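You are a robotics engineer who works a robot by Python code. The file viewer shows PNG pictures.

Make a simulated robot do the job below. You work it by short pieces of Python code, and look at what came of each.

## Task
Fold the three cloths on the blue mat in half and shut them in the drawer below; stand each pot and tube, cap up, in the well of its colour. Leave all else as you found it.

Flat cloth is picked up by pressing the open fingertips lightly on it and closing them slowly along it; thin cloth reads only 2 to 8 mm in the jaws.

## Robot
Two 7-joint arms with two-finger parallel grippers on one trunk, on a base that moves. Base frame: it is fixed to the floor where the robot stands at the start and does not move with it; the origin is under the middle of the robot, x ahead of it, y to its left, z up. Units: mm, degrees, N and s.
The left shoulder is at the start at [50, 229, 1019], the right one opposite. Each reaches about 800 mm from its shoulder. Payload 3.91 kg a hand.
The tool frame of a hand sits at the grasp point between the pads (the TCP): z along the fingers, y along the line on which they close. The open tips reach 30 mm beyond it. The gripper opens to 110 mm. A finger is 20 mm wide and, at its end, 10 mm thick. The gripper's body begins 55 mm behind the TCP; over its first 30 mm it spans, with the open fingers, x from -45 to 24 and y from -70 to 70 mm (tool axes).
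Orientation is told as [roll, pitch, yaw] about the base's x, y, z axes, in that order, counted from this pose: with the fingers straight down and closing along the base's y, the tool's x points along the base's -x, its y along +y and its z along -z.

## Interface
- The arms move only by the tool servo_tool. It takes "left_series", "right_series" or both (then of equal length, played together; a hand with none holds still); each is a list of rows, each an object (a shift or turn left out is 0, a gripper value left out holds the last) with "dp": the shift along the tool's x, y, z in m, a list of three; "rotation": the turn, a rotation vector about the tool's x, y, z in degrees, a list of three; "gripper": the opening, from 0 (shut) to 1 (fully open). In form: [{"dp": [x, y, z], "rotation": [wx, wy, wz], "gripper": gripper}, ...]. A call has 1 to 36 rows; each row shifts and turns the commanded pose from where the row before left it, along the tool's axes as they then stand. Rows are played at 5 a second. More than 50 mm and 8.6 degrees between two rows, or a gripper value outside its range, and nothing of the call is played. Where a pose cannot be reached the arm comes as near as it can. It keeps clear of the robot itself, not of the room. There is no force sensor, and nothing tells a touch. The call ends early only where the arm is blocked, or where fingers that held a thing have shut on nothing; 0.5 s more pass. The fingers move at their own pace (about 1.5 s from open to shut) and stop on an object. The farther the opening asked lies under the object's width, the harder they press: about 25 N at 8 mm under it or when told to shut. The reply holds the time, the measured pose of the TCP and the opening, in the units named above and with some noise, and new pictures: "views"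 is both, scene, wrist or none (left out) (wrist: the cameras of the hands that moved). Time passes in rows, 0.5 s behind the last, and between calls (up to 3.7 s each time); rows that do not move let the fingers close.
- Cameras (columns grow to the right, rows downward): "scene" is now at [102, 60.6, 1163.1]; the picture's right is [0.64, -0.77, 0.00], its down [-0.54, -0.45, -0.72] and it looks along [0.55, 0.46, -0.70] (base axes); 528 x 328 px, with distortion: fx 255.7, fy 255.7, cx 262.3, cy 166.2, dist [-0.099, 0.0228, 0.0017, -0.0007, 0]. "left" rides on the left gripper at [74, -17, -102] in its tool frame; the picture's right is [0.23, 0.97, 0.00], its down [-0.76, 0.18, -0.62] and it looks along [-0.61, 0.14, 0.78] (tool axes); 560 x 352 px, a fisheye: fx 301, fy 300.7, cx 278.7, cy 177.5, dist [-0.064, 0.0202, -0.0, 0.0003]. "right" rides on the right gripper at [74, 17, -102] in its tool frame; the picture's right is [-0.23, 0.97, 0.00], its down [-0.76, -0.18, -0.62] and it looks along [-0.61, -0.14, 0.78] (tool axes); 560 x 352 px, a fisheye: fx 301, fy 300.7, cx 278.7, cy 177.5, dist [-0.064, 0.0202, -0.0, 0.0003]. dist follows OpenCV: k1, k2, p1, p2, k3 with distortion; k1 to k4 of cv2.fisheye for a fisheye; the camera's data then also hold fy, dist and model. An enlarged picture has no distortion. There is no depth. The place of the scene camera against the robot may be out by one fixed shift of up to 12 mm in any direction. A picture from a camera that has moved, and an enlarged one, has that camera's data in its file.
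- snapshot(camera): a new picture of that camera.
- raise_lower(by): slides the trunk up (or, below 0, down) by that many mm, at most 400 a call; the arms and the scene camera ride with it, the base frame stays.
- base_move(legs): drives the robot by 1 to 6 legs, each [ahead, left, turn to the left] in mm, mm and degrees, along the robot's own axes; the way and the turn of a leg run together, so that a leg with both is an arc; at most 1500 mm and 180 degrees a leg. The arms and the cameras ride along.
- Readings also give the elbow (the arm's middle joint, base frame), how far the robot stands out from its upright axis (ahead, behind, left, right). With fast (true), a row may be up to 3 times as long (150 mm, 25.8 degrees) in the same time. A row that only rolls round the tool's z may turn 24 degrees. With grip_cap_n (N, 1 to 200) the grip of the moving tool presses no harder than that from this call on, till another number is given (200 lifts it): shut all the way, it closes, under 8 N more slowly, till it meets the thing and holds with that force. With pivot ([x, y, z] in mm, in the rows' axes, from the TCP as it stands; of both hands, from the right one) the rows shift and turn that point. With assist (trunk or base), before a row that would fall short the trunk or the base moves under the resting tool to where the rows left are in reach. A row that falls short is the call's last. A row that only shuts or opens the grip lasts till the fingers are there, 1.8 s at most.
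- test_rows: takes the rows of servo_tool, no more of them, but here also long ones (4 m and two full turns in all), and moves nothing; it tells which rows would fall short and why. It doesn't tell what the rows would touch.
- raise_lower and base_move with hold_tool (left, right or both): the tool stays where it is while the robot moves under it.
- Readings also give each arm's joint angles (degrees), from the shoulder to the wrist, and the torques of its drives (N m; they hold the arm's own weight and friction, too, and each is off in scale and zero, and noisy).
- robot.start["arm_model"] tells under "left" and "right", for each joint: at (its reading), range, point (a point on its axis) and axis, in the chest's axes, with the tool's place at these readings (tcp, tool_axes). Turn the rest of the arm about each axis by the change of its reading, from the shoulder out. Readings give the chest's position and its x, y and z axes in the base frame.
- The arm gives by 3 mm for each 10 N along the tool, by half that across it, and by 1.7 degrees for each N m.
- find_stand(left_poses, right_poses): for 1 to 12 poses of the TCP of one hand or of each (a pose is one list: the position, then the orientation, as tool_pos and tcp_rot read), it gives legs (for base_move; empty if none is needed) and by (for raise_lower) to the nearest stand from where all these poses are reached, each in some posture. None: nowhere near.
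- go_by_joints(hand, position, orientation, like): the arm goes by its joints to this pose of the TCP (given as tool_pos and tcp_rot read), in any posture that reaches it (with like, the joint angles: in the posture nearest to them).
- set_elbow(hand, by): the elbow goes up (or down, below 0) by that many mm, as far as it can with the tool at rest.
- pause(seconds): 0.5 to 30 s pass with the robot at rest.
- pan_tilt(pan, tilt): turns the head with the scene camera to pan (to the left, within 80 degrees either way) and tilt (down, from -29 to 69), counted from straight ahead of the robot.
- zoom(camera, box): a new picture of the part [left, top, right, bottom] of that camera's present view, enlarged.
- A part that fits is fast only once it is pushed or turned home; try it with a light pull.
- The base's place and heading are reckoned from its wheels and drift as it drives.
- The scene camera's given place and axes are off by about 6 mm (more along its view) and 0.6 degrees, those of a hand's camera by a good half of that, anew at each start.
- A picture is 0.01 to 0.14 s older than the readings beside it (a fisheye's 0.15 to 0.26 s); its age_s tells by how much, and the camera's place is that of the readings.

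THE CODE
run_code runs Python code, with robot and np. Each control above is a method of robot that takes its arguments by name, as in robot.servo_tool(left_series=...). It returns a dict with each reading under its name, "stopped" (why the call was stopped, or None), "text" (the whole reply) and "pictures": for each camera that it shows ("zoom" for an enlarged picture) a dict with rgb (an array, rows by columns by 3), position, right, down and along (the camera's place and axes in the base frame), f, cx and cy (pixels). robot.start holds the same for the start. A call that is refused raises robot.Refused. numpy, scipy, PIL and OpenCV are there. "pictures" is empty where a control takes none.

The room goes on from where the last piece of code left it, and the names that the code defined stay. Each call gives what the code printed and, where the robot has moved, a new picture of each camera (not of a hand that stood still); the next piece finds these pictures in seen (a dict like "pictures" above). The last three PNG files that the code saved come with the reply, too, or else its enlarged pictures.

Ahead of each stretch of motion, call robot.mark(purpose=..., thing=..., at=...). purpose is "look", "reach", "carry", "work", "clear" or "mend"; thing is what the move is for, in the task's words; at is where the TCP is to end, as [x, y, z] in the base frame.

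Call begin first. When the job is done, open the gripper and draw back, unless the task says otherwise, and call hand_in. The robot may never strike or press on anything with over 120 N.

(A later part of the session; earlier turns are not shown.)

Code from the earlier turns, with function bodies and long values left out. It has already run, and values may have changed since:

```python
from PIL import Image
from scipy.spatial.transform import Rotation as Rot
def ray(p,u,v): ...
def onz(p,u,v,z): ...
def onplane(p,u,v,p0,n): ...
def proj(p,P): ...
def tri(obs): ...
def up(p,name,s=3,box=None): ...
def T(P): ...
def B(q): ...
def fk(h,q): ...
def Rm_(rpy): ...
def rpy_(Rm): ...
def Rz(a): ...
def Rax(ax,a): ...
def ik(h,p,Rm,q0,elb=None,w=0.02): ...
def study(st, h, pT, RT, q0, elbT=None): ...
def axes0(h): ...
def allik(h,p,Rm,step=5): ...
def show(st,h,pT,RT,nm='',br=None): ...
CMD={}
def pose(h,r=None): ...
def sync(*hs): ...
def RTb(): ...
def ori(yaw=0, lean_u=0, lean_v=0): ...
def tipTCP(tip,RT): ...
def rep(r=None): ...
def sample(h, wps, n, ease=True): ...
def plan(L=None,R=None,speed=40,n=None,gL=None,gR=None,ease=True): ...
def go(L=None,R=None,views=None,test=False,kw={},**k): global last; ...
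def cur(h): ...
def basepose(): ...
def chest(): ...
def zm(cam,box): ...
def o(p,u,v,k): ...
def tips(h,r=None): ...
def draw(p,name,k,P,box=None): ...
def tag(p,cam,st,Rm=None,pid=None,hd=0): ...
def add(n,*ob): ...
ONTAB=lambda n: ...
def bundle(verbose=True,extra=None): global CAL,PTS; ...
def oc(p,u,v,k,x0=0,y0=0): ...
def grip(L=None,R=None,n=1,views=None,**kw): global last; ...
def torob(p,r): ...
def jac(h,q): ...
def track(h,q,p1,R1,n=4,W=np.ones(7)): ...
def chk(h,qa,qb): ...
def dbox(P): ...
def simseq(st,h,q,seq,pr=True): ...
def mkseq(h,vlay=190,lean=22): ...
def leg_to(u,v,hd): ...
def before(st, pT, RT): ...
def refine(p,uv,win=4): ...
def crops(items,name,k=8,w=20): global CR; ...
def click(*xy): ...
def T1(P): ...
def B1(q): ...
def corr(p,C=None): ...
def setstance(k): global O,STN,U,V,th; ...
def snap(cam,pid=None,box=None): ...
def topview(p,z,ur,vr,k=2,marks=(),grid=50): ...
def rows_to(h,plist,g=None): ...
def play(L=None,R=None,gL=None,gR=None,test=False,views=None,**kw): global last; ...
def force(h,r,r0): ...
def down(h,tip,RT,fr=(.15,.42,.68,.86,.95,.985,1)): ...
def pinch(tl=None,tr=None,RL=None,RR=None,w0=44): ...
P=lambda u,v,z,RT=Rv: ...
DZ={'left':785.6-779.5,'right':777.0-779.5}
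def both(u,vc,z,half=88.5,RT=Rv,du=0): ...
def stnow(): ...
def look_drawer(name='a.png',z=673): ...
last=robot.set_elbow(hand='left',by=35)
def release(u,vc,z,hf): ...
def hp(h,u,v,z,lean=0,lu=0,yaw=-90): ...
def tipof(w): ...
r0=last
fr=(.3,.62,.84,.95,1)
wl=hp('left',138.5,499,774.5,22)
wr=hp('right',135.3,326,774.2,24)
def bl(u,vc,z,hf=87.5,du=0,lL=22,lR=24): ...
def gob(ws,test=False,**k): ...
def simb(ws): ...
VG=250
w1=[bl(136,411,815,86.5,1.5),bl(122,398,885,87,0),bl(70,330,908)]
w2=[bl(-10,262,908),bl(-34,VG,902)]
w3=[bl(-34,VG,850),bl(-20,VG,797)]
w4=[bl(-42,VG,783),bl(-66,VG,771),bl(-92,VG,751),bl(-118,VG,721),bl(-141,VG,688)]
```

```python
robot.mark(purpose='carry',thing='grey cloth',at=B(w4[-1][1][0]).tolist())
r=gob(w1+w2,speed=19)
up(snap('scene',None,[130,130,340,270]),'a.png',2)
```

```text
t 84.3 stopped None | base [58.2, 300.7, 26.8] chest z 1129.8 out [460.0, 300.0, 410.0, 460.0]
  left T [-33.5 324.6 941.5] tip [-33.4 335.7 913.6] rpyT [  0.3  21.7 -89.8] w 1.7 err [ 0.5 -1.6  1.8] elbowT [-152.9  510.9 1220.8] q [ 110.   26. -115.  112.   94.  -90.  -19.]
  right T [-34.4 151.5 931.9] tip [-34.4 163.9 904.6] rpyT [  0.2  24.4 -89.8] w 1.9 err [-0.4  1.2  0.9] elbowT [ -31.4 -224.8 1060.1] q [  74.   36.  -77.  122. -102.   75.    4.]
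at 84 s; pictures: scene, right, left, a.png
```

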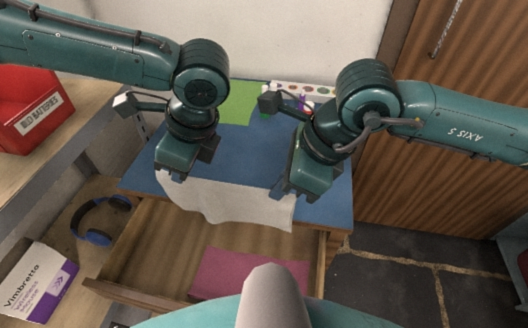

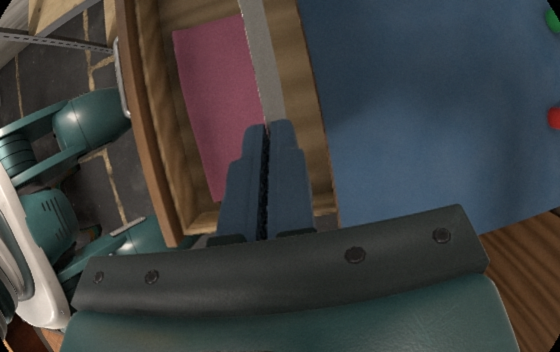

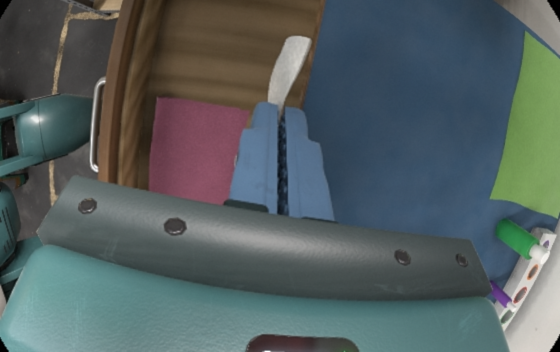

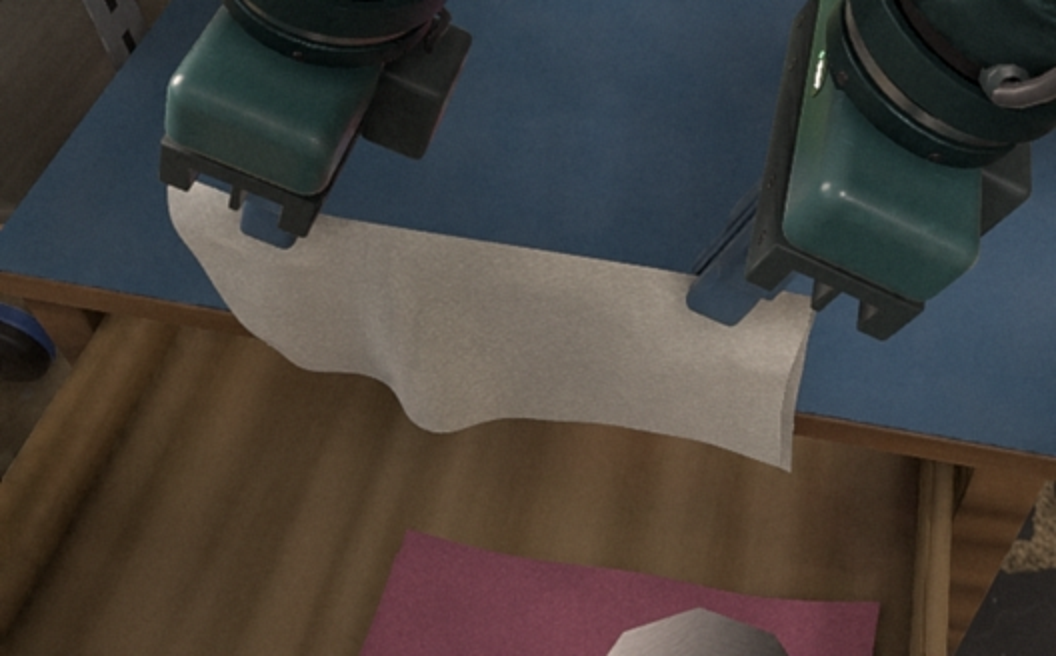

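```python
w3=[bl(-33,VG,850),bl(-19,VG,797)]
w4=[bl(-42,VG,782),bl(-66,VG,770),bl(-91,VG,750),bl(-115,VG,721),bl(-137,VG,689)]
r=gob(w3,speed=18)
up(snap('scene',None,[150,180,340,290]),'b.png',2)
r=gob(w4,speed=16)
_=look_drawer()
up(snap('left','Lx',[230,0,470,230]),'c.png',1)
```

```text
t 86.6 stopped None | base [58.1, 300.7, 26.8] chest z 1129.2 out [470.0, 300.0, 390.0, 460.0]
  left T [-19.1 324.7 837.1] tip [-19.  335.9 809.2] rpyT [  0.3  21.8 -89.6] w 1.7 err [-0.1 -1.5  2.4] elbowT [-126.9  493.1 1160.9] q [  98.   21. -122.  105.   83.  -81.  -17.]
  right T [-19.  151.6 827.4] tip [-19.  163.9 800.1] rpyT [  0.2  24.3 -89.7] w 1.9 err [0.  1.3 1.4] elbowT [ -48.4 -226.4 1011.9] q [  63.   36.  -84.  114. -113.   65.   -3.]
t 90.1 stopped None | base [58.1, 300.7, 26.8] chest z 1129.1 out [400.0, 300.0, 410.0, 440.0]
  left T [-136.4  325.   728.3] tip [-136.5  336.2  700.5] rpyT [ -0.1  21.9 -89.7] w 1.7 err [ 0.6 -1.2  1.6] elbowT [-141.5  507.6 1065.8] q [  80.   24. -127.  116.   61.  -81.    3.]
  right T [-135.9  151.5  718.9] tip [-135.8  163.7  691.5] rpyT [  0.3  24.1 -90.1] w 1.9 err [1.1 1.2 0.9] elbowT [ -94.4 -220.5  937. ] q [  45.   33.  -95.  119. -143.   61.   13.]
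at 90 s; pictures: scene, right, left, b.png, a.png, c.png
```

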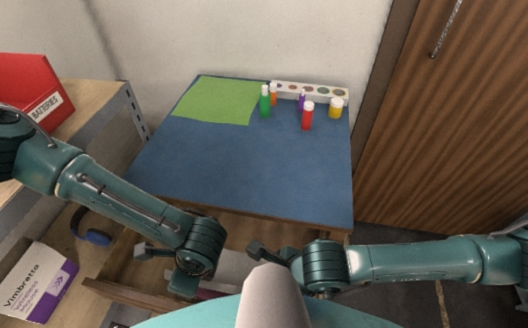

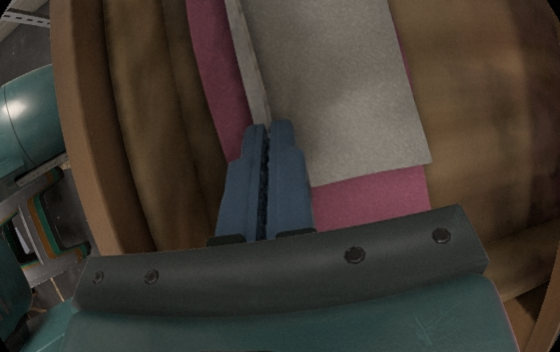

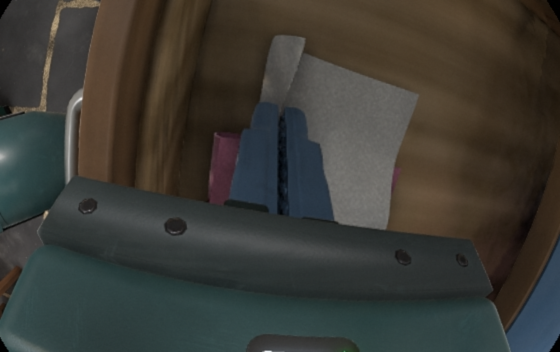

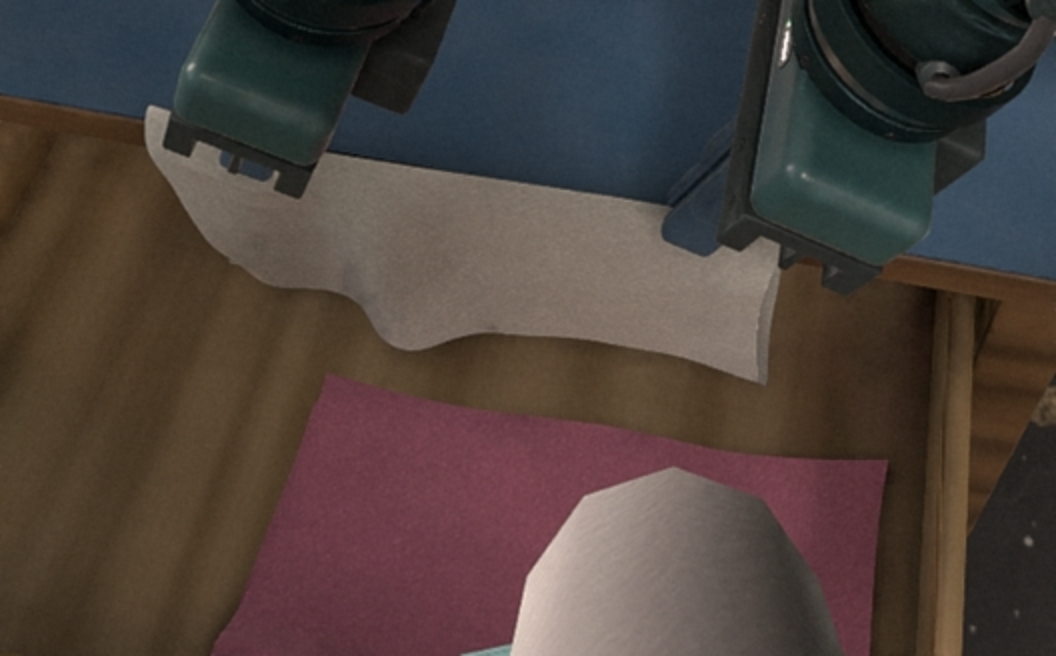

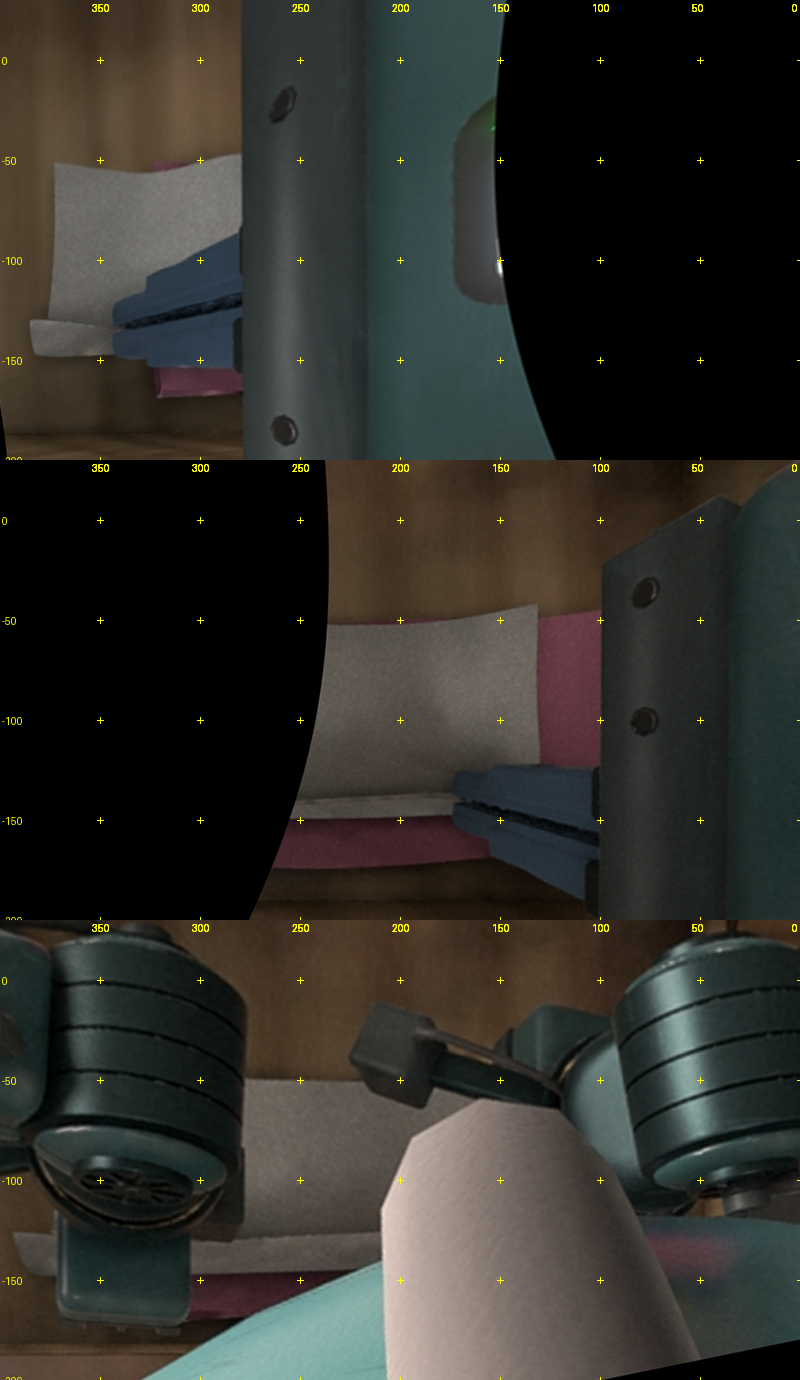

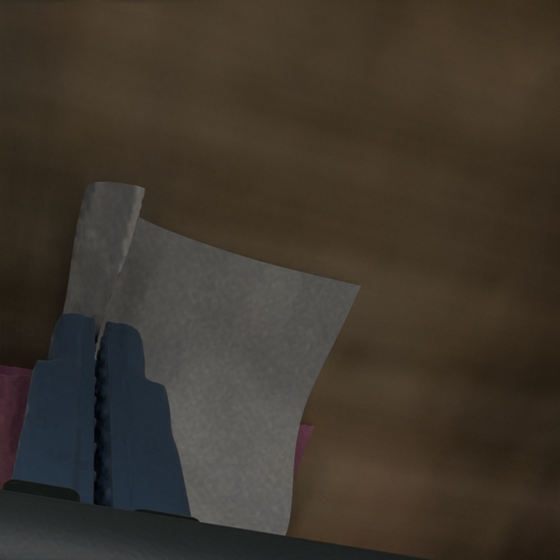

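```python
def release2(u,vc,z,f,umin=-159):
    seq=[f(u-4,vc,z),f(u-10,vc,z),f(u-13,vc,z+1),f(umin+3,vc,z+6),f(umin,vc,z+16),f(umin+2,vc,z+42),f(umin+14,vc,z+72),f(umin+30,vc,z+90)]
    g=[20,20,20,None,None,None,None,None]
    return play(L=[w[0] for w in seq],R=[w[1] for w in seq],gL=g,gR=g)
robot.mark(purpose='clear',thing='grey cloth',at=B(bl(-129,VG,779)[1][0]).tolist())
r=release2(-137,VG,689,bl)
_=look_drawer()
up(snap('left','Lx',[180,0,420,200]),'c.png',2)
```

```text
t 92.5 stopped None | base [58.1, 300.7, 26.8] chest z 1129.8 out [390.0, 300.0, 430.0, 440.0]
  left T [-129.   325.5  817.3] tip [-129.1  336.8  789.5] rpyT [ -0.1  22.1 -89.9] w 19.8 err [ 0.  -0.7  0.6] elbowT [-146.6  525.8 1120. ] q [  90.   29. -120.  126.   72.  -88.    0.]
  right T [-128.8  150.5  808.6] tip [-129.   162.7  781.2] rpyT [ -0.2  24.  -89.9] w 19.9 err [0.2 0.2 0.6] elbowT [ -69.  -221.6  971. ] q [  54.   34.  -88.  130. -131.   71.   15.]
at 93 s; pictures: scene, right, left, a.png, c.png
```

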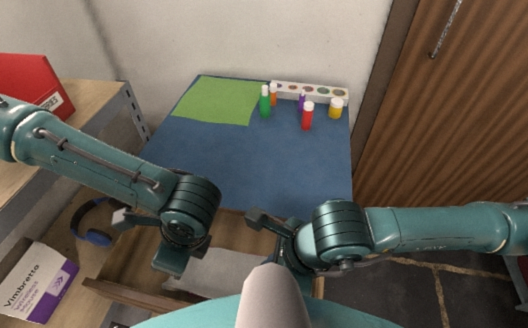

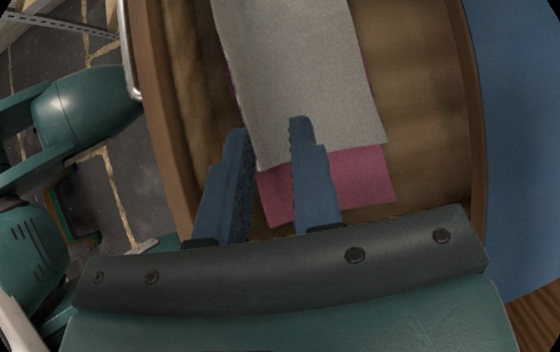

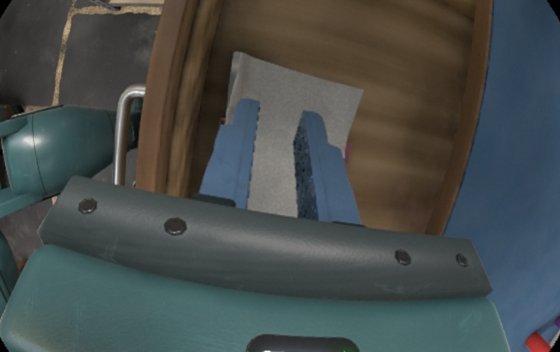

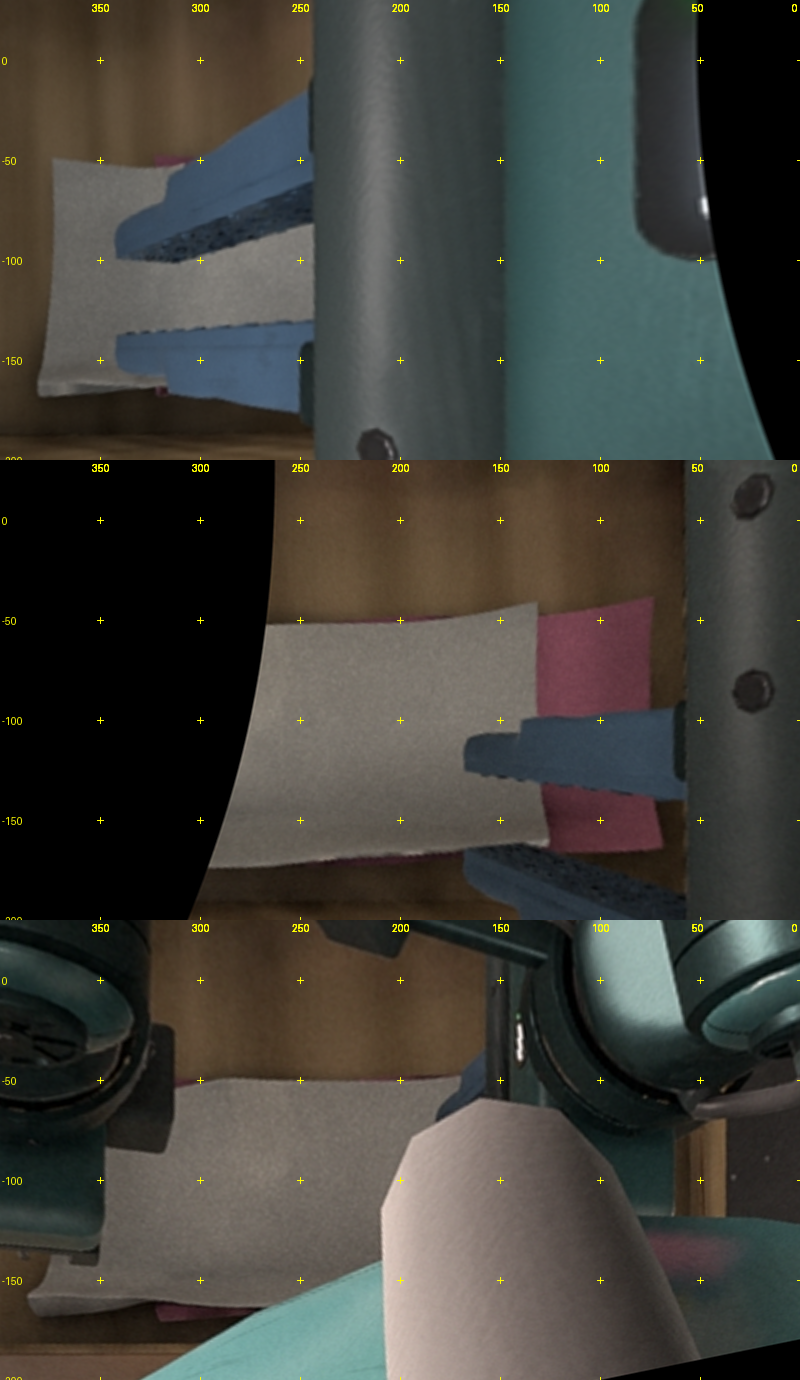

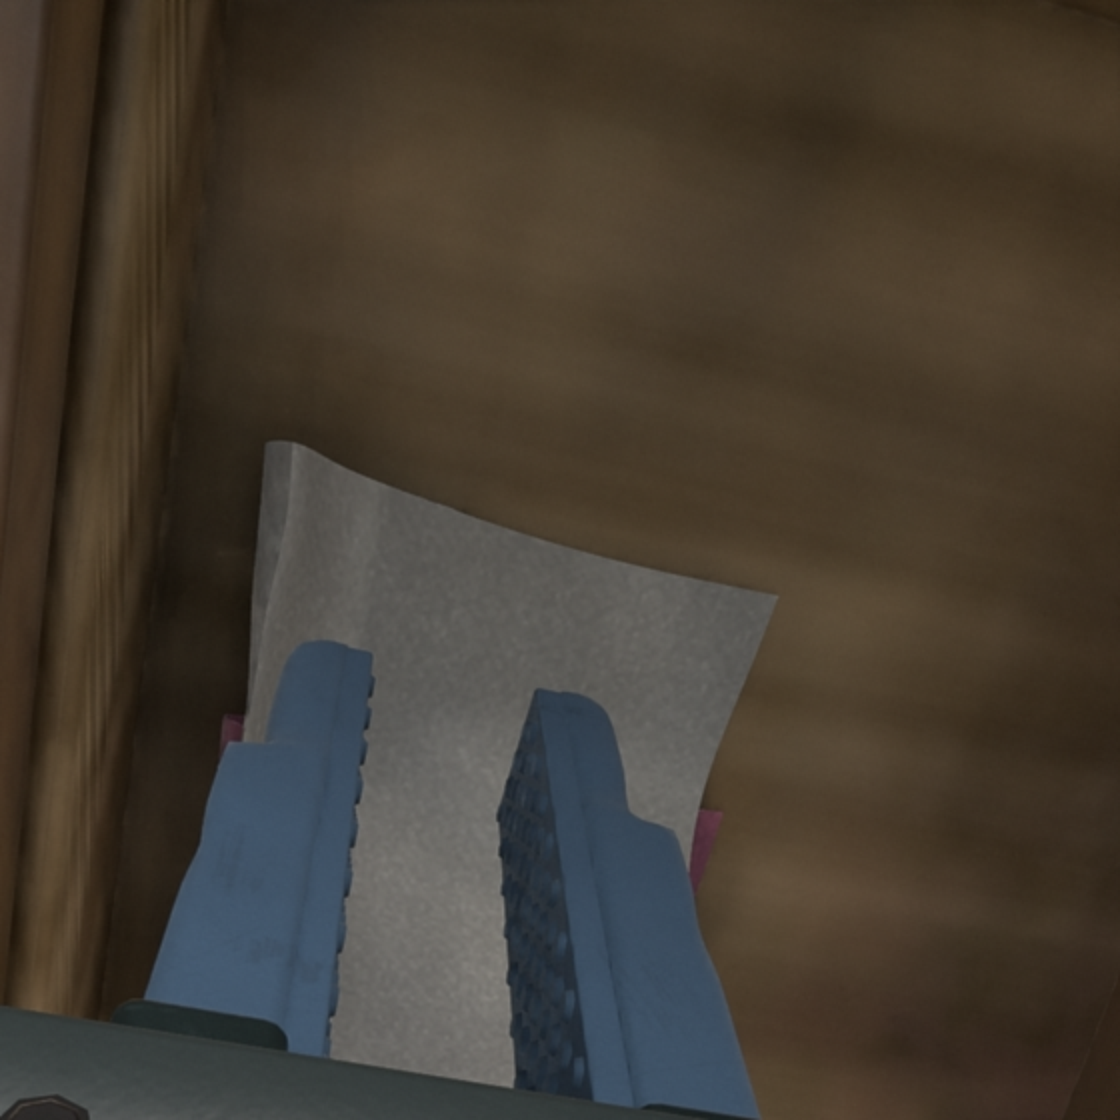

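```python
def hg(u,v,z,lu,yaw=0):
    # u,v,z: the fingertips' lower edge
    RT=ori(yaw,-lu,0);tip=np.array([u,v,z+DZ['left']])-10*RT[:,0]*(1 if lu>0 else 0);return (tipTCP(tip,RT),RT)
ap=[hp('left',-70,335,825,14,-6,-70),(tipTCP((90,385,845),ori(-30,-22,-5)),ori(-30,-22,-5)),hg(270,417,820,41),hg(297,417,792,42)]
dr=[hg(297,417,775,42),hg(200,417,775,32),hg(110,417,775,22),hg(32,417,775,14),hg(40,430,805,10)]
simseq(stnow(),'left',last['left_joint angles'],[(str(i),*w) for i,w in enumerate(ap+dr+[hp('left',143,498,812,22)])])
t=go(L=ap+dr,test=True,gL=110,speed=45)
```

```text
0        [  94.   36. -112.  124.   73.  -84.    9.] elb [-171.  556. 1142.] clr (24, 'gbin') lim 18 D 321 err 0
  1        [  90.   42. -104.  102.   65.  -66.   26.] elb [-194.  577. 1123.] clr (-6, 'gbin') lim 23 D 414 err 0
  2        [ 79.  26. -95.  59.  63. -40.  36.] elb [-143.  511. 1071.] clr (-8, 'gbin') lim 44 D 551 err 0
  3        [ 75.  18. -94.  43.  68. -34.  26.] elb [-126.  473. 1052.] clr (50, 'gbin') lim 41 D 582 err 0
  4        [ 73.  17. -94.  40.  69. -33.  25.] elb [-125.  465. 1042.] clr (72, 'shelf') lim 38 D 587 err 0
  5        [ 77.  33. -97.  71.  63. -46.  41.] elb [-166.  540. 1065.] clr (9, 'gbin') lim 43 D 519 err 0
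  6        [ 79.  42. -99.  89.  65. -56.  45.] elb [-201.  578. 1079.] clr (-31, 'gbin') lim 48 D 462 err 0
  7        [  80.   50. -101.  102.   68.  -63.   48.] elb [-231.  602. 1087.] clr (-49, 'gbin') lim 42 D 415 err 0
  8        [ 83.  49. -99.  98.  77. -69.  42.] elb [-226.  600. 1101.] clr (-47, 'gbin') lim 42 D 430 err 0
  9        [  88.   24. -109.   57.   79.  -82.  -64.] elb [-131.  503. 1113.] clr (-26, 'gbin') lim 33 D 555 err 0
every row is in reach
at 93 s; pictures: scene
```

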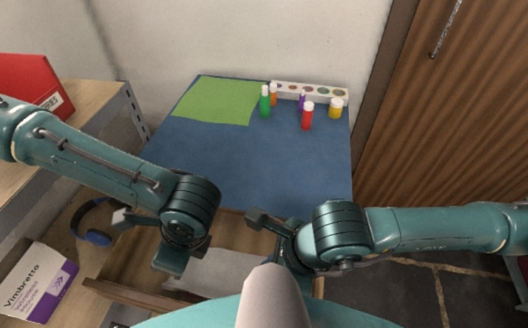

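```python
def solsT(h,w,st=None,step=10):
    st=st or stnow();c=np.array([st[0],st[1],st[3]],float);Rc=Rz(st[2])
    return [(a,q,Rc@e+c) for a,q,e in allik(h,Rc.T@(w[0]-c),Rc.T@w[1],step) if q[5]*(-1 if h=='left' else 1)>0 and q[1]<90]
for nm,w in [('far',hg(297,410,775,42)),('mid',hg(160,410,775,25)),('near',hg(36,395,775,8)),('near42',hg(36,395,775,42))]:
    print(nm,[(a,int(dbox(E)[0]-65),int(q[2])) for a,q,E in solsT('left',w)])
for sw0 in(125,135):
    q0=[x for x in solsT('left',hg(297,412,775,42),step=5) if x[0]==sw0][0];print(sw0,q0)
    dr=[hg(200,412,775,30),hg(110,408,775,18),hg(36,398,775,8),hg(60,410,805,5),hp('left',143,480,812,22)]
    simseq(stnow(),'left',q0[1],[(str(i),*w) for i,w in enumerate(dr)])
```

```text
far [(-60, 203, 56), (-50, 193, 46), (-40, 181, 36), (-30, 168, 26), (-20, 155, 16), (-10, 140, 7), (0, 125, -2), (10, 110, -11), (20, 96, -21), (30, 83, -30), (40, 72, -40), (50, 64, -50), (60, 59, -60), (70, 59, -70), (80, 63, -80), (90, 71, -91), (100, 82, -101), (110, 94, -111), (120, 103, -122), (130, 111, -132), (140, 122, -141), (220, 220, 141), (230, 224, 131), (240, 227, 121)]
mid [(-30, 215, 22), (-20, 188, 13), (-10, 159, 5), (0, 129, -2), (10, 98, -10), (20, 69, -18), (30, 40, -26), (40, 15, -35), (50, -7, -45), (60, -18, -55), (70, -8, -66), (80, 0, -78), (90, -4, -90), (100, 0, -103), (110, 17, -114), (120, 43, -126), (130, 73, -136), (140, 104, -145)]
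near [(-20, 209, 10), (-10, 174, 3), (0, 137, -3), (10, 100, -10), (20, 64, -17), (30, 29, -24), (40, -1, -32), (50, -28, -42), (60, -45, -52), (70, -19, -64), (80, -30, -77), (90, -35, -91), (100, -25, -105), (110, 5, -118), (120, 40, -129), (130, 77, -139)]
near42 [(-20, 234, 10), (-10, 194, 4), (0, 151, 0), (10, 108, -6), (20, 65, -11), (30, 24, -17), (40, -12, -24), (50, -46, -33), (60, -65, -43), (70, -49, -56), (80, -62, -72), (90, -65, -90), (100, -65, -108), (110, -30, -124), (120, 5, -137)]
125 (125, array([  84.1,   12.4, -127.1,   40.3,   95.4,  -21.6,   29.5]), array([-108.8,  449.9, 1086.1]))
  0        [  97.   22. -136.   70.   88.  -28.   46.] elb [-130.  500. 1151.] clr (81, 'gbin') lim 11 D 524 err 0
  1        [ 103.   28. -138.   86.   92.  -37.   48.] elb [-152.  527. 1180.] clr (75, 'gbin') lim 9 D 473 err 0
  2        [ 107.   31. -140.   97.   96.  -43.   48.] elb [-165.  539. 1195.] clr (75, 'gbin') lim 7 D 436 err 0
  3        [ 107.   31. -136.   89.  105.  -51.   37.] elb [-165.  537. 1198.] clr (77, 'gbin') lim 8 D 464 err 0
  4        [  98.   16. -133.   58.  100.  -71.  -61.] elb [-116.  471. 1160.] clr (49, 'shelf') lim 13 D 553 err 0
135 (135, array([  86.6,   10.2, -137. ,   40.3,  106.7,  -18.2,   27.5]), array([-104.1,  440.8, 1097.1]))
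  0        [ 102.   16. -149.   70.  101.  -20.   45.] elb [-119.  473. 1175.] clr (100, 'shelf') lim -2 D 524 err 0
  1        [ 109.   21. -151.   86.  104.  -27.   45.] elb [-138.  494. 1210.] clr (104, 'shelf') lim -4 D 473 err 0
  2        [ 113.   23. -152.   97.  107.  -33.   45.] elb [-150.  504. 1228.] clr (113, 'shelf') lim -5 D 436 err 0
  3        [ 113.   25. -146.   89.  116.  -44.   33.] elb [-155.  513. 1225.] clr (117, 'gbin') lim -4 D 464 err 0
  4        [ 101.   14. -140.   58.  106.  -67.  -62.] elb [-113.  461. 1171.] clr (49, 'shelf') lim 4 D 553 err 0
at 93 s; pictures: none, as the robot has not moved
```

```python
def ht(h,tip,yaw,lu,lv): RT=ori(yaw,lu,lv);return (tipTCP(np.array(tip,float)+[0,0,DZ[h]],RT),RT)
ap=[ht('left',(-60,325,828),-84,0,-20),ht('left',(130,345,850),-48,-8,-10),ht('left',(265,392,828),-8,-34,-2),hg(297,402,797,42)]
q,_=simseq(stnow(),'left',last['left_joint angles'],[(str(i),*w) for i,w in enumerate(ap)])
for nm,w in [('a',hg(220,399,775,30)),('b',hg(160,395,775,18)),('c',hg(100,390,775,7)),('end',hg(55,375,775,0.01))]:
    print(nm,[(a,int(dbox(E)[0]-65),int(q[2])) for a,q,E in solsT('left',w) if a>=90])
t=go(L=ap,test=True,gL=110,speed=40)
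```

```text
0        [  95.   27. -113.  115.   81.  -89.   -6.] elb [-142.  519. 1146.] clr (42, 'gbin') lim 20 D 361 err 0
  1        [  92.   22. -104.   77.   82.  -78.   -2.] elb [-126.  495. 1136.] clr (58, 'gbin') lim 27 D 501 err 0
  2        [ 82.  22. -99.  58.  69. -48.  28.] elb [-129.  494. 1087.] clr (60, 'gbin') lim 41 D 553 err 0
  3        [ 77.  17. -96.  45.  67. -35.  31.] elb [-123.  470. 1058.] clr (68, 'gbin') lim 40 D 579 err 0
a [(90, 40, -91), (100, 44, -102), (110, 54, -113), (120, 72, -123), (130, 91, -133), (140, 111, -143)]
b [(90, 21, -91), (100, 26, -102), (110, 41, -114), (120, 64, -124), (130, 90, -134), (140, 117, -144)]
c [(90, 6, -91), (100, 12, -103), (110, 32, -114), (120, 59, -125), (130, 89, -135), (140, 119, -145)]
end [(90, 0, -92), (100, 7, -104), (110, 30, -115), (120, 59, -126), (130, 92, -136), (140, 125, -145)]
every row is in reach
at 93 s; pictures: scene
```

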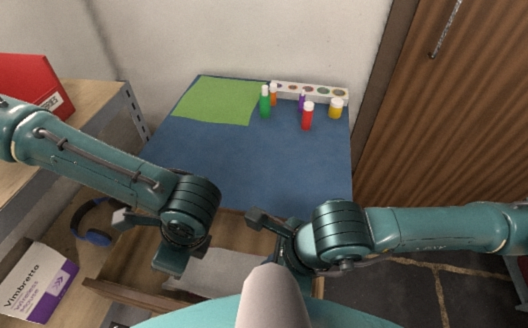

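```python
robot.mark(purpose='reach',thing='green cloth',at=B(hg(297,402,775,42)[0]).tolist())
r=go(L=ap,gL=[None,None,None,110],speed=40)
last=robot.set_elbow(hand='left',by=45);rep()
r0=last
w=hg(297,402,775.5,42)
play(L=down('left',tipof(w),w[1],(.35,.7,.9,1)));print(force('left',last,r0))
```

```text
t 96.8 stopped None | base [58.1, 300.7, 26.8] chest z 1129.9 out [770.0, 300.0, 360.0, 440.0]
  left T [284.2 401.3 831.6] tip [304.2 401.3 809.2] rpyT [  0.1 -41.8  -0.2] w 109.8 err [-0.2 -0.7 -0.5] elbowT [-122.9  470.3 1059. ] q [ 77.  17. -97.  45.  68. -35.  30.]
  right T [-129.1  150.8  807.7] tip [-129.2  163.   780.3] rpyT [ -0.2  24.1 -89.9] w 19.9 err [-0.1  0.5 -0.3] elbowT [ -69.  -221.6  971. ] q [  54.   34.  -88.  130. -131.   71.   15.]
t 98.2 stopped None | base [58.1, 300.7, 26.8] chest z 1128.5 out [770.0, 300.0, 360.0, 440.0]
  left T [284.3 401.8 832.4] tip [304.3 401.8 810.1] rpyT [  0.1 -41.9  -0.2] w 109.8 err [-0.1 -0.2  0.3] elbowT [-109.3  456.1 1102. ] q [  87.   14. -126.   45.   90.  -24.   35.]
  right T [-129.   150.7  807.8] tip [-129.1  162.9  780.4] rpyT [ -0.2  24.  -89.9] w 19.9 err [ 0.   0.4 -0.2] elbowT [ -68.9 -221.3  969.9] q [  54.   34.  -88.  130. -131.   71.   15.]
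t 99.2 stopped None | base [58.1, 300.7, 26.8] chest z 1128.6 out [770.0, 300.0, 350.0, 440.0]
  left T [284.2 402.2 815.3] tip [304.4 402.  793.1] rpyT [ -0.5 -42.3   0.1] w 109.6 err [-0.1  0.2  4.7] elbowT [-109.3  452.  1086. ] q [  84.   13. -124.   42.   90.  -23.   33.]
  right T [-129.5  150.7  807.9] tip [-129.6  162.9  780.5] rpyT [ -0.1  24.1 -89.9] w 19.9 err [-0.5  0.4 -0.1] elbowT [ -68.9 -221.3  969.9] q [  54.   34.  -88.  130. -131.   71.   15.]
[-4.6  0.5  8.3]
at 99 s; pictures: scene, left
```

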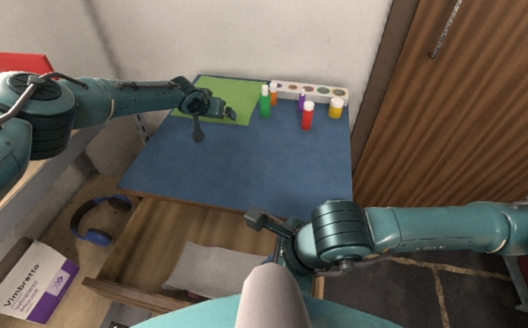

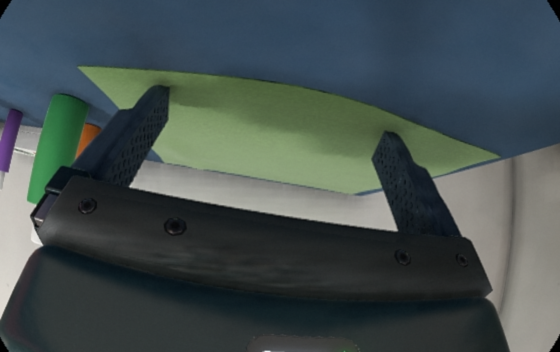

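```python
robot.mark(purpose='work',thing='green cloth',at=B(hg(52,378,775,3)[0]).tolist())
r=go(L=[hg(250,401,775.5,36),hg(200,399,775.5,28)],speed=16)
up(snap('scene',None,[130,60,330,190]),'a.png',2)
```

```text
t 101.0 stopped None | base [58.1, 300.7, 26.8] chest z 1130.4 out [680.0, 300.0, 420.0, 440.0]
  left T [197.7 398.5 817.6] tip [212.  398.3 791.3] rpyT [ -0.5 -28.6   0.2] w 109.8 err [ 2.9 -0.5  4.8] elbowT [-134.7  509.9 1125. ] q [  91.   25. -122.   68.   82.  -37.   43.]
  right T [-129.1  150.5  807.6] tip [-129.3  162.7  780.2] rpyT [ -0.2  24.1 -89.9] w 19.9 err [-0.1  0.2 -0.4] elbowT [ -69.8 -221.1  971. ] q [  54.   34.  -88.  129. -131.   71.   15.]
at 101 s; pictures: scene, left, a.png
```

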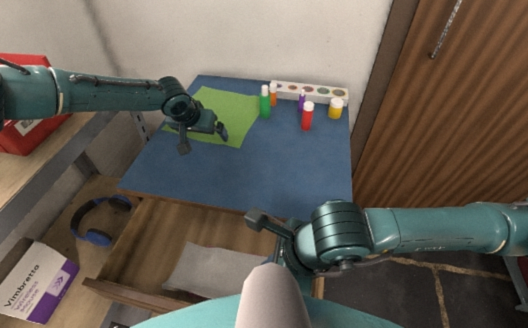

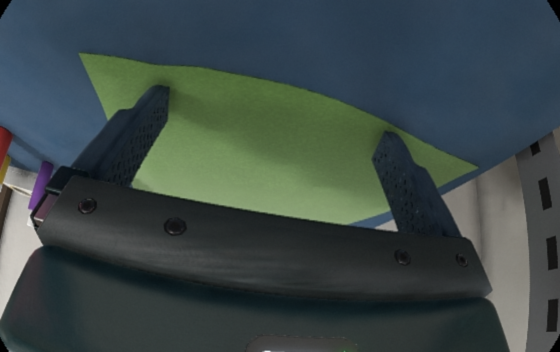

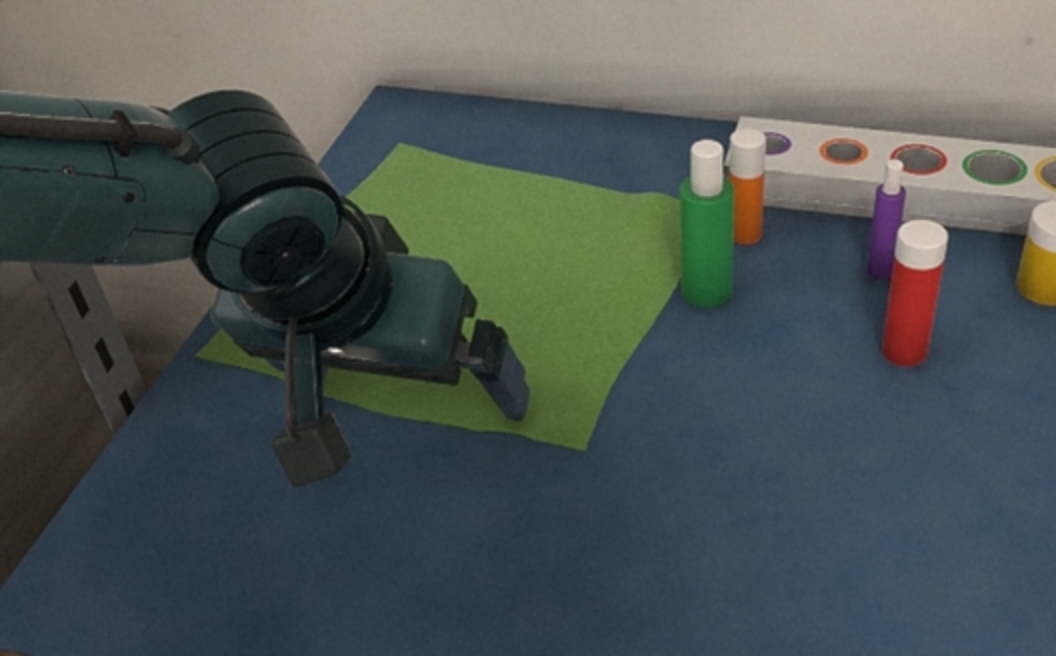

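```python
Sx=snap('scene',None,[130,60,330,190]);topview(Sx,779.5,(100,570),(180,570),2).save('a.png')
```

```text
at 101 s; pictures: a.png
```

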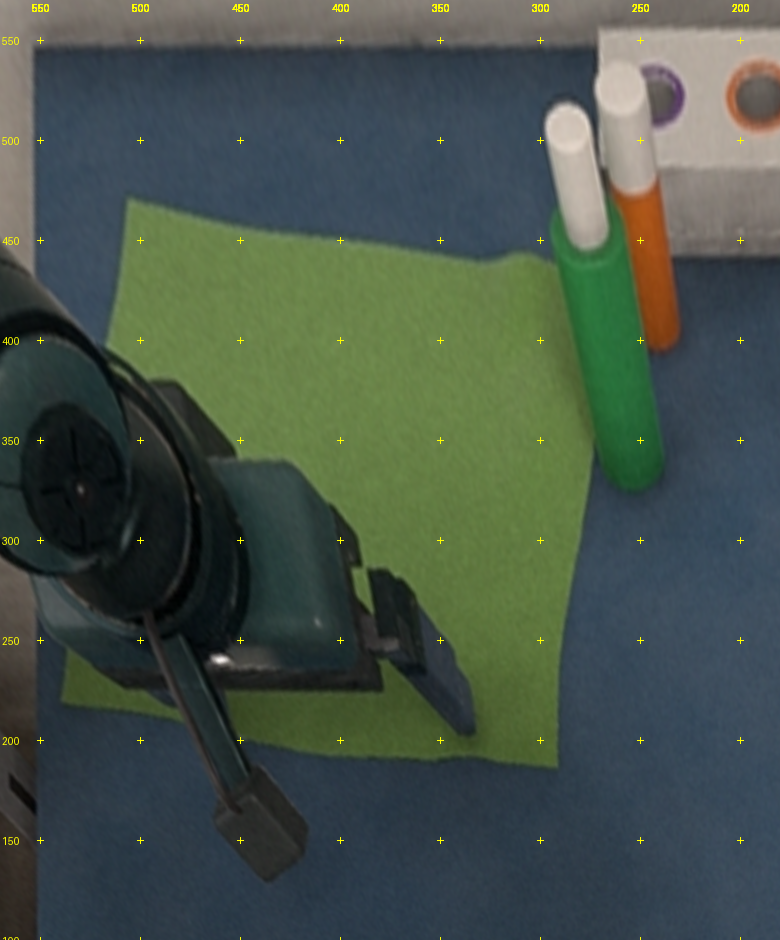

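```python
def hg2(u,v,z,lu,yaw=0,lv=0.9):
    RT=Rax([1,0,0],-lv)@Rz(yaw)@ori(0,-lu,0);tip=np.array([u,v,z+DZ['left']])-10*RT[:,0];return (tipTCP(tip,RT),RT)
robot.mark(purpose='mend',thing='green cloth',at=B(hg2(226,412,774.5,26,-7)[0]).tolist())
play(L=[hg2(203,399,783,28,0),hg2(210,404,789,27,-3),hg2(222,410,789,26,-6),hg2(226,412,783,26,-7),hg2(226,412,777,26,-7),hg2(226,412,774.3,26,-7)])
p,Rm=pose('left');print('rot err',np.round(np.degrees(Rot.from_matrix(RTb().T@Rm@CMD['left'][1].T@RTb()).as_rotvec()),2))
```

```text
t 102.5 stopped None | base [58.1, 300.7, 26.8] chest z 1130.5 out [710.0, 300.0, 400.0, 440.0]
  left T [221.6 413.4 817.7] tip [234.7 411.5 790.8] rpyT [ -0.7 -26.1  -6.6] w 109.8 err [-0.3  0.4  6. ] elbowT [-128.9  496.9 1101. ] q [  86.   22. -114.   54.   96.  -42.   16.]
  right T [-129.9  150.7  808.1] tip [-130.   162.9  780.7] rpyT [ -0.1  24.1 -89.9] w 19.9 err [-0.9  0.4  0.1] elbowT [ -69.7 -221.2  972.1] q [  54.   34.  -88.  129. -131.   71.   15.]
rot err [ 0.3 -0.   0.1]
at 102 s; pictures: scene, left
```

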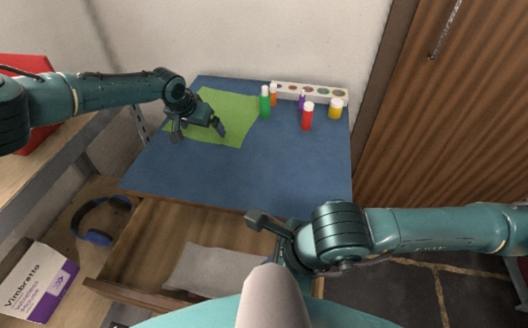

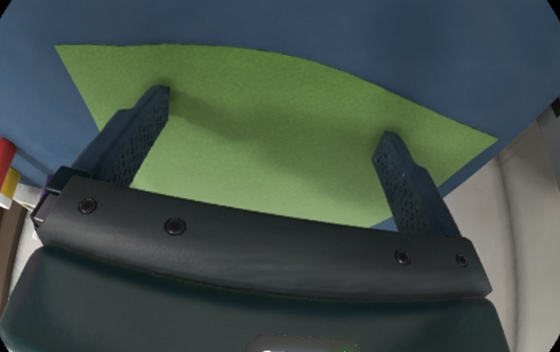

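```python
dr=[hg2(195,412,774.8,21,1,.7),hg2(150,411,774.8,12,2,.7),hg2(100,407,774.8,4,1,.7),hg2(55,388,774.8,1,0,.7)]
simseq(stnow(),'left',last['left_joint angles'],[(str(i),*w) for i,w in enumerate(dr)])
for w in dr[2:]: print([(a,int(dbox(E)[0]-65),int(q[2])) for a,q,E in solsT('left',w,step=5) if a>=100])
```

```text
0        [  89.   24. -118.   60.   93.  -45.   31.] elb [-133.  503. 1115.] clr (62, 'gbin') lim 29 D 547 err 0
  1        [  91.   26. -119.   66.   97.  -54.   31.] elb [-139.  514. 1124.] clr (54, 'gbin') lim 28 D 534 err 0
  2        [  92.   29. -120.   73.  100.  -60.   32.] elb [-149.  527. 1132.] clr (43, 'gbin') lim 27 D 514 err 0
  3        [  95.   32. -122.   84.   98.  -60.   38.] elb [-159.  539. 1142.] clr (37, 'gbin') lim 25 D 480 err 0
[(100, 13, -102), (105, 21, -108), (110, 31, -114), (115, 43, -119), (120, 55, -125), (125, 69, -130), (130, 83, -135), (135, 97, -140), (140, 112, -144)]
[(100, -1, -103), (105, 8, -109), (110, 21, -115), (115, 36, -121), (120, 51, -126), (125, 67, -131), (130, 84, -136), (135, 100, -141), (140, 117, -146)]
at 102 s; pictures: none, as the robot has not moved
```

```python
dr=[hg2(195,412,774.8,21,1,.7),hg2(150,410,774.8,12,2,.7),hg2(100,404,774.8,4,1,.7),hg2(55,386,774.8,1,0,.7)]
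robot.mark(purpose='work',thing='green cloth',at=B(dr[-1][0]).tolist())
r=go(L=dr,speed=16)
Sx=snap('scene',None,[100,60,370,240]);topview(Sx,779.5,(-10,570),(100,570),2).save('a.png')
```

```text
t 105.9 stopped None | base [58.1, 300.7, 26.8] chest z 1128.4 out [560.0, 300.0, 450.0, 440.0]
  left T [ 68.6 387.4 816.3] tip [ 69.4 387.1 786.3] rpyT [-0.5 -1.6 -0.1] w 109.8 err [4.1 1.  5.2] elbowT [-155.9  536.9 1148.9] q [  97.   31. -124.   84.   99.  -59.   38.]
  right T [-129.2  150.6  807.8] tip [-129.3  162.9  780.4] rpyT [ -0.1  24.1 -89.9] w 19.9 err [-0.2  0.3 -0.2] elbowT [ -68.7 -221.7  970. ] q [  54.   34.  -88.  130. -131.   71.   15.]
at 106 s; pictures: scene, left, a.png
```

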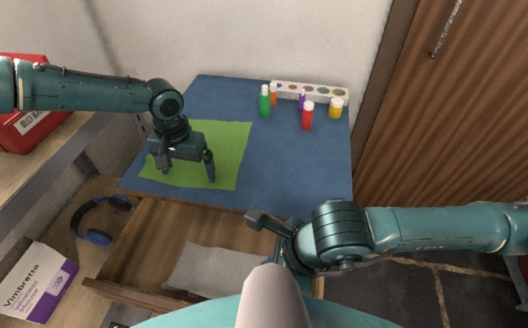

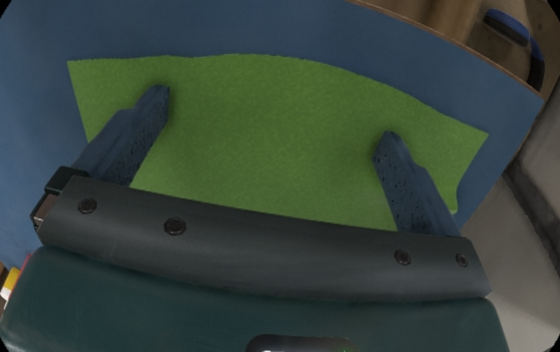

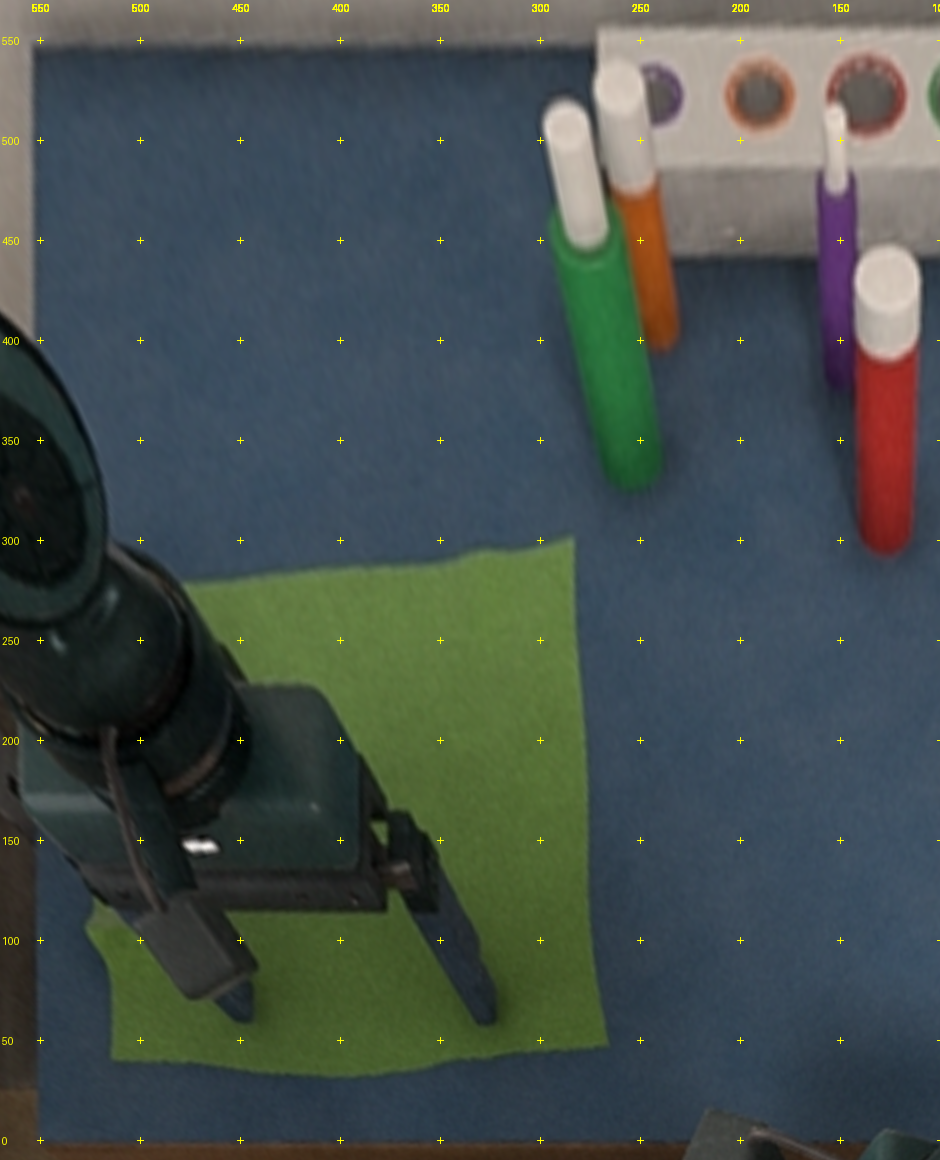

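```python
play(L=[hg2(48,385,774.8,1,-.5,.7),hg2(39,384,774.8,1,-1,.7),hg2(35,384,774.8,1,-1,.7),hg2(38,384,779,1,-1,.7),hg2(41,385,790,1,-1,.7)])
Lw=[ht('left',(70,400,815),-25,0,-7),ht('left',(115,440,822),-65,0,-17),hp('left',137,484,812,22)]
Rw=[hp('right',-70,175,815,24),hp('right',50,235,828,24),hp('right',149,309,812,24)]
simseq(stnow(),'left',last['left_joint angles'],[(str(i),*w) for i,w in enumerate(Lw)])
t=go(L=Lw,R=Rw,test=True,gL=48,gR=48,speed=36)
if 'every row' in t['text']:
    robot.mark(purpose='reach',thing='green cloth',at=B(hp('right',149,309,775,24)[0]).tolist())
    r=go(L=Lw,R=Rw,gL=[None,None,48],gR=[None,None,48],speed=38)
    Lx=snap('left','Lx');Rx=snap('right','Rx');Sx=snap('scene',None,[100,60,370,240])
    im=Image.new('RGB',(1860,640))
    for i,p in enumerate((Lx,Rx,Sx)): im.paste(topview(p,779.5,(-10,310),(250,560),2),(620*i,0))
    im.save('a.png')
```

```text
t 107.2 stopped None | base [58.1, 300.6, 26.8] chest z 1128.3 out [540.0, 300.0, 460.0, 440.0]
  left T [ 50.6 384.5 826.7] tip [ 51.  384.2 796.7] rpyT [-0.7 -0.8 -0.9] w 109.8 err [ 0.1 -0.7  0.4] elbowT [-164.8  546.3 1157.1] q [  98.   33. -123.   90.   98.  -60.   40.]
  right T [-129.2  150.6  807.9] tip [-129.3  162.9  780.5] rpyT [ -0.2  24.1 -89.9] w 19.9 err [-0.2  0.3 -0.1] elbowT [ -68.7 -221.7  970. ] q [  54.   34.  -88.  130. -131.   71.   15.]
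  0        [ 101.   29. -123.   85.   97.  -68.   17.] elb [-152.  529. 1170.] clr (46, 'gbin') lim 24 D 476 err 0
  1        [  99.   22. -124.   71.   95.  -74.  -29.] elb [-130.  498. 1163.] clr (69, 'gbin') lim 23 D 521 err 0
  2        [  96.   20. -126.   61.   92.  -74.  -60.] elb [-123.  488. 1149.] clr (45, 'shelf') lim 21 D 547 err 0
every row is in reach
t 110.9 stopped None | base [58.2, 300.7, 26.8] chest z 1128.8 out [650.0, 300.0, 400.0, 300.0]
  left T [137.4 472.1 849.5] tip [137.3 483.2 821.7] rpyT [ -0.1  21.9 -90.1] w 47.9 err [ 0.4 -0.7 -0.2] elbowT [-124.   491.4 1142. ] q [  95.   21. -123.   60.   90.  -76.  -60.]
  right T [148.9 297.  841.6] tip [148.9 309.1 814.2] rpyT [  0.   23.8 -89.9] w 47.9 err [-0.1  0.2  0.6] elbowT [ -26.2  -22.6 1035.9] q [  72.   -2.  -76.   47. -100.   68.  -36.]
at 111 s; pictures: scene, right, left, a.png
```

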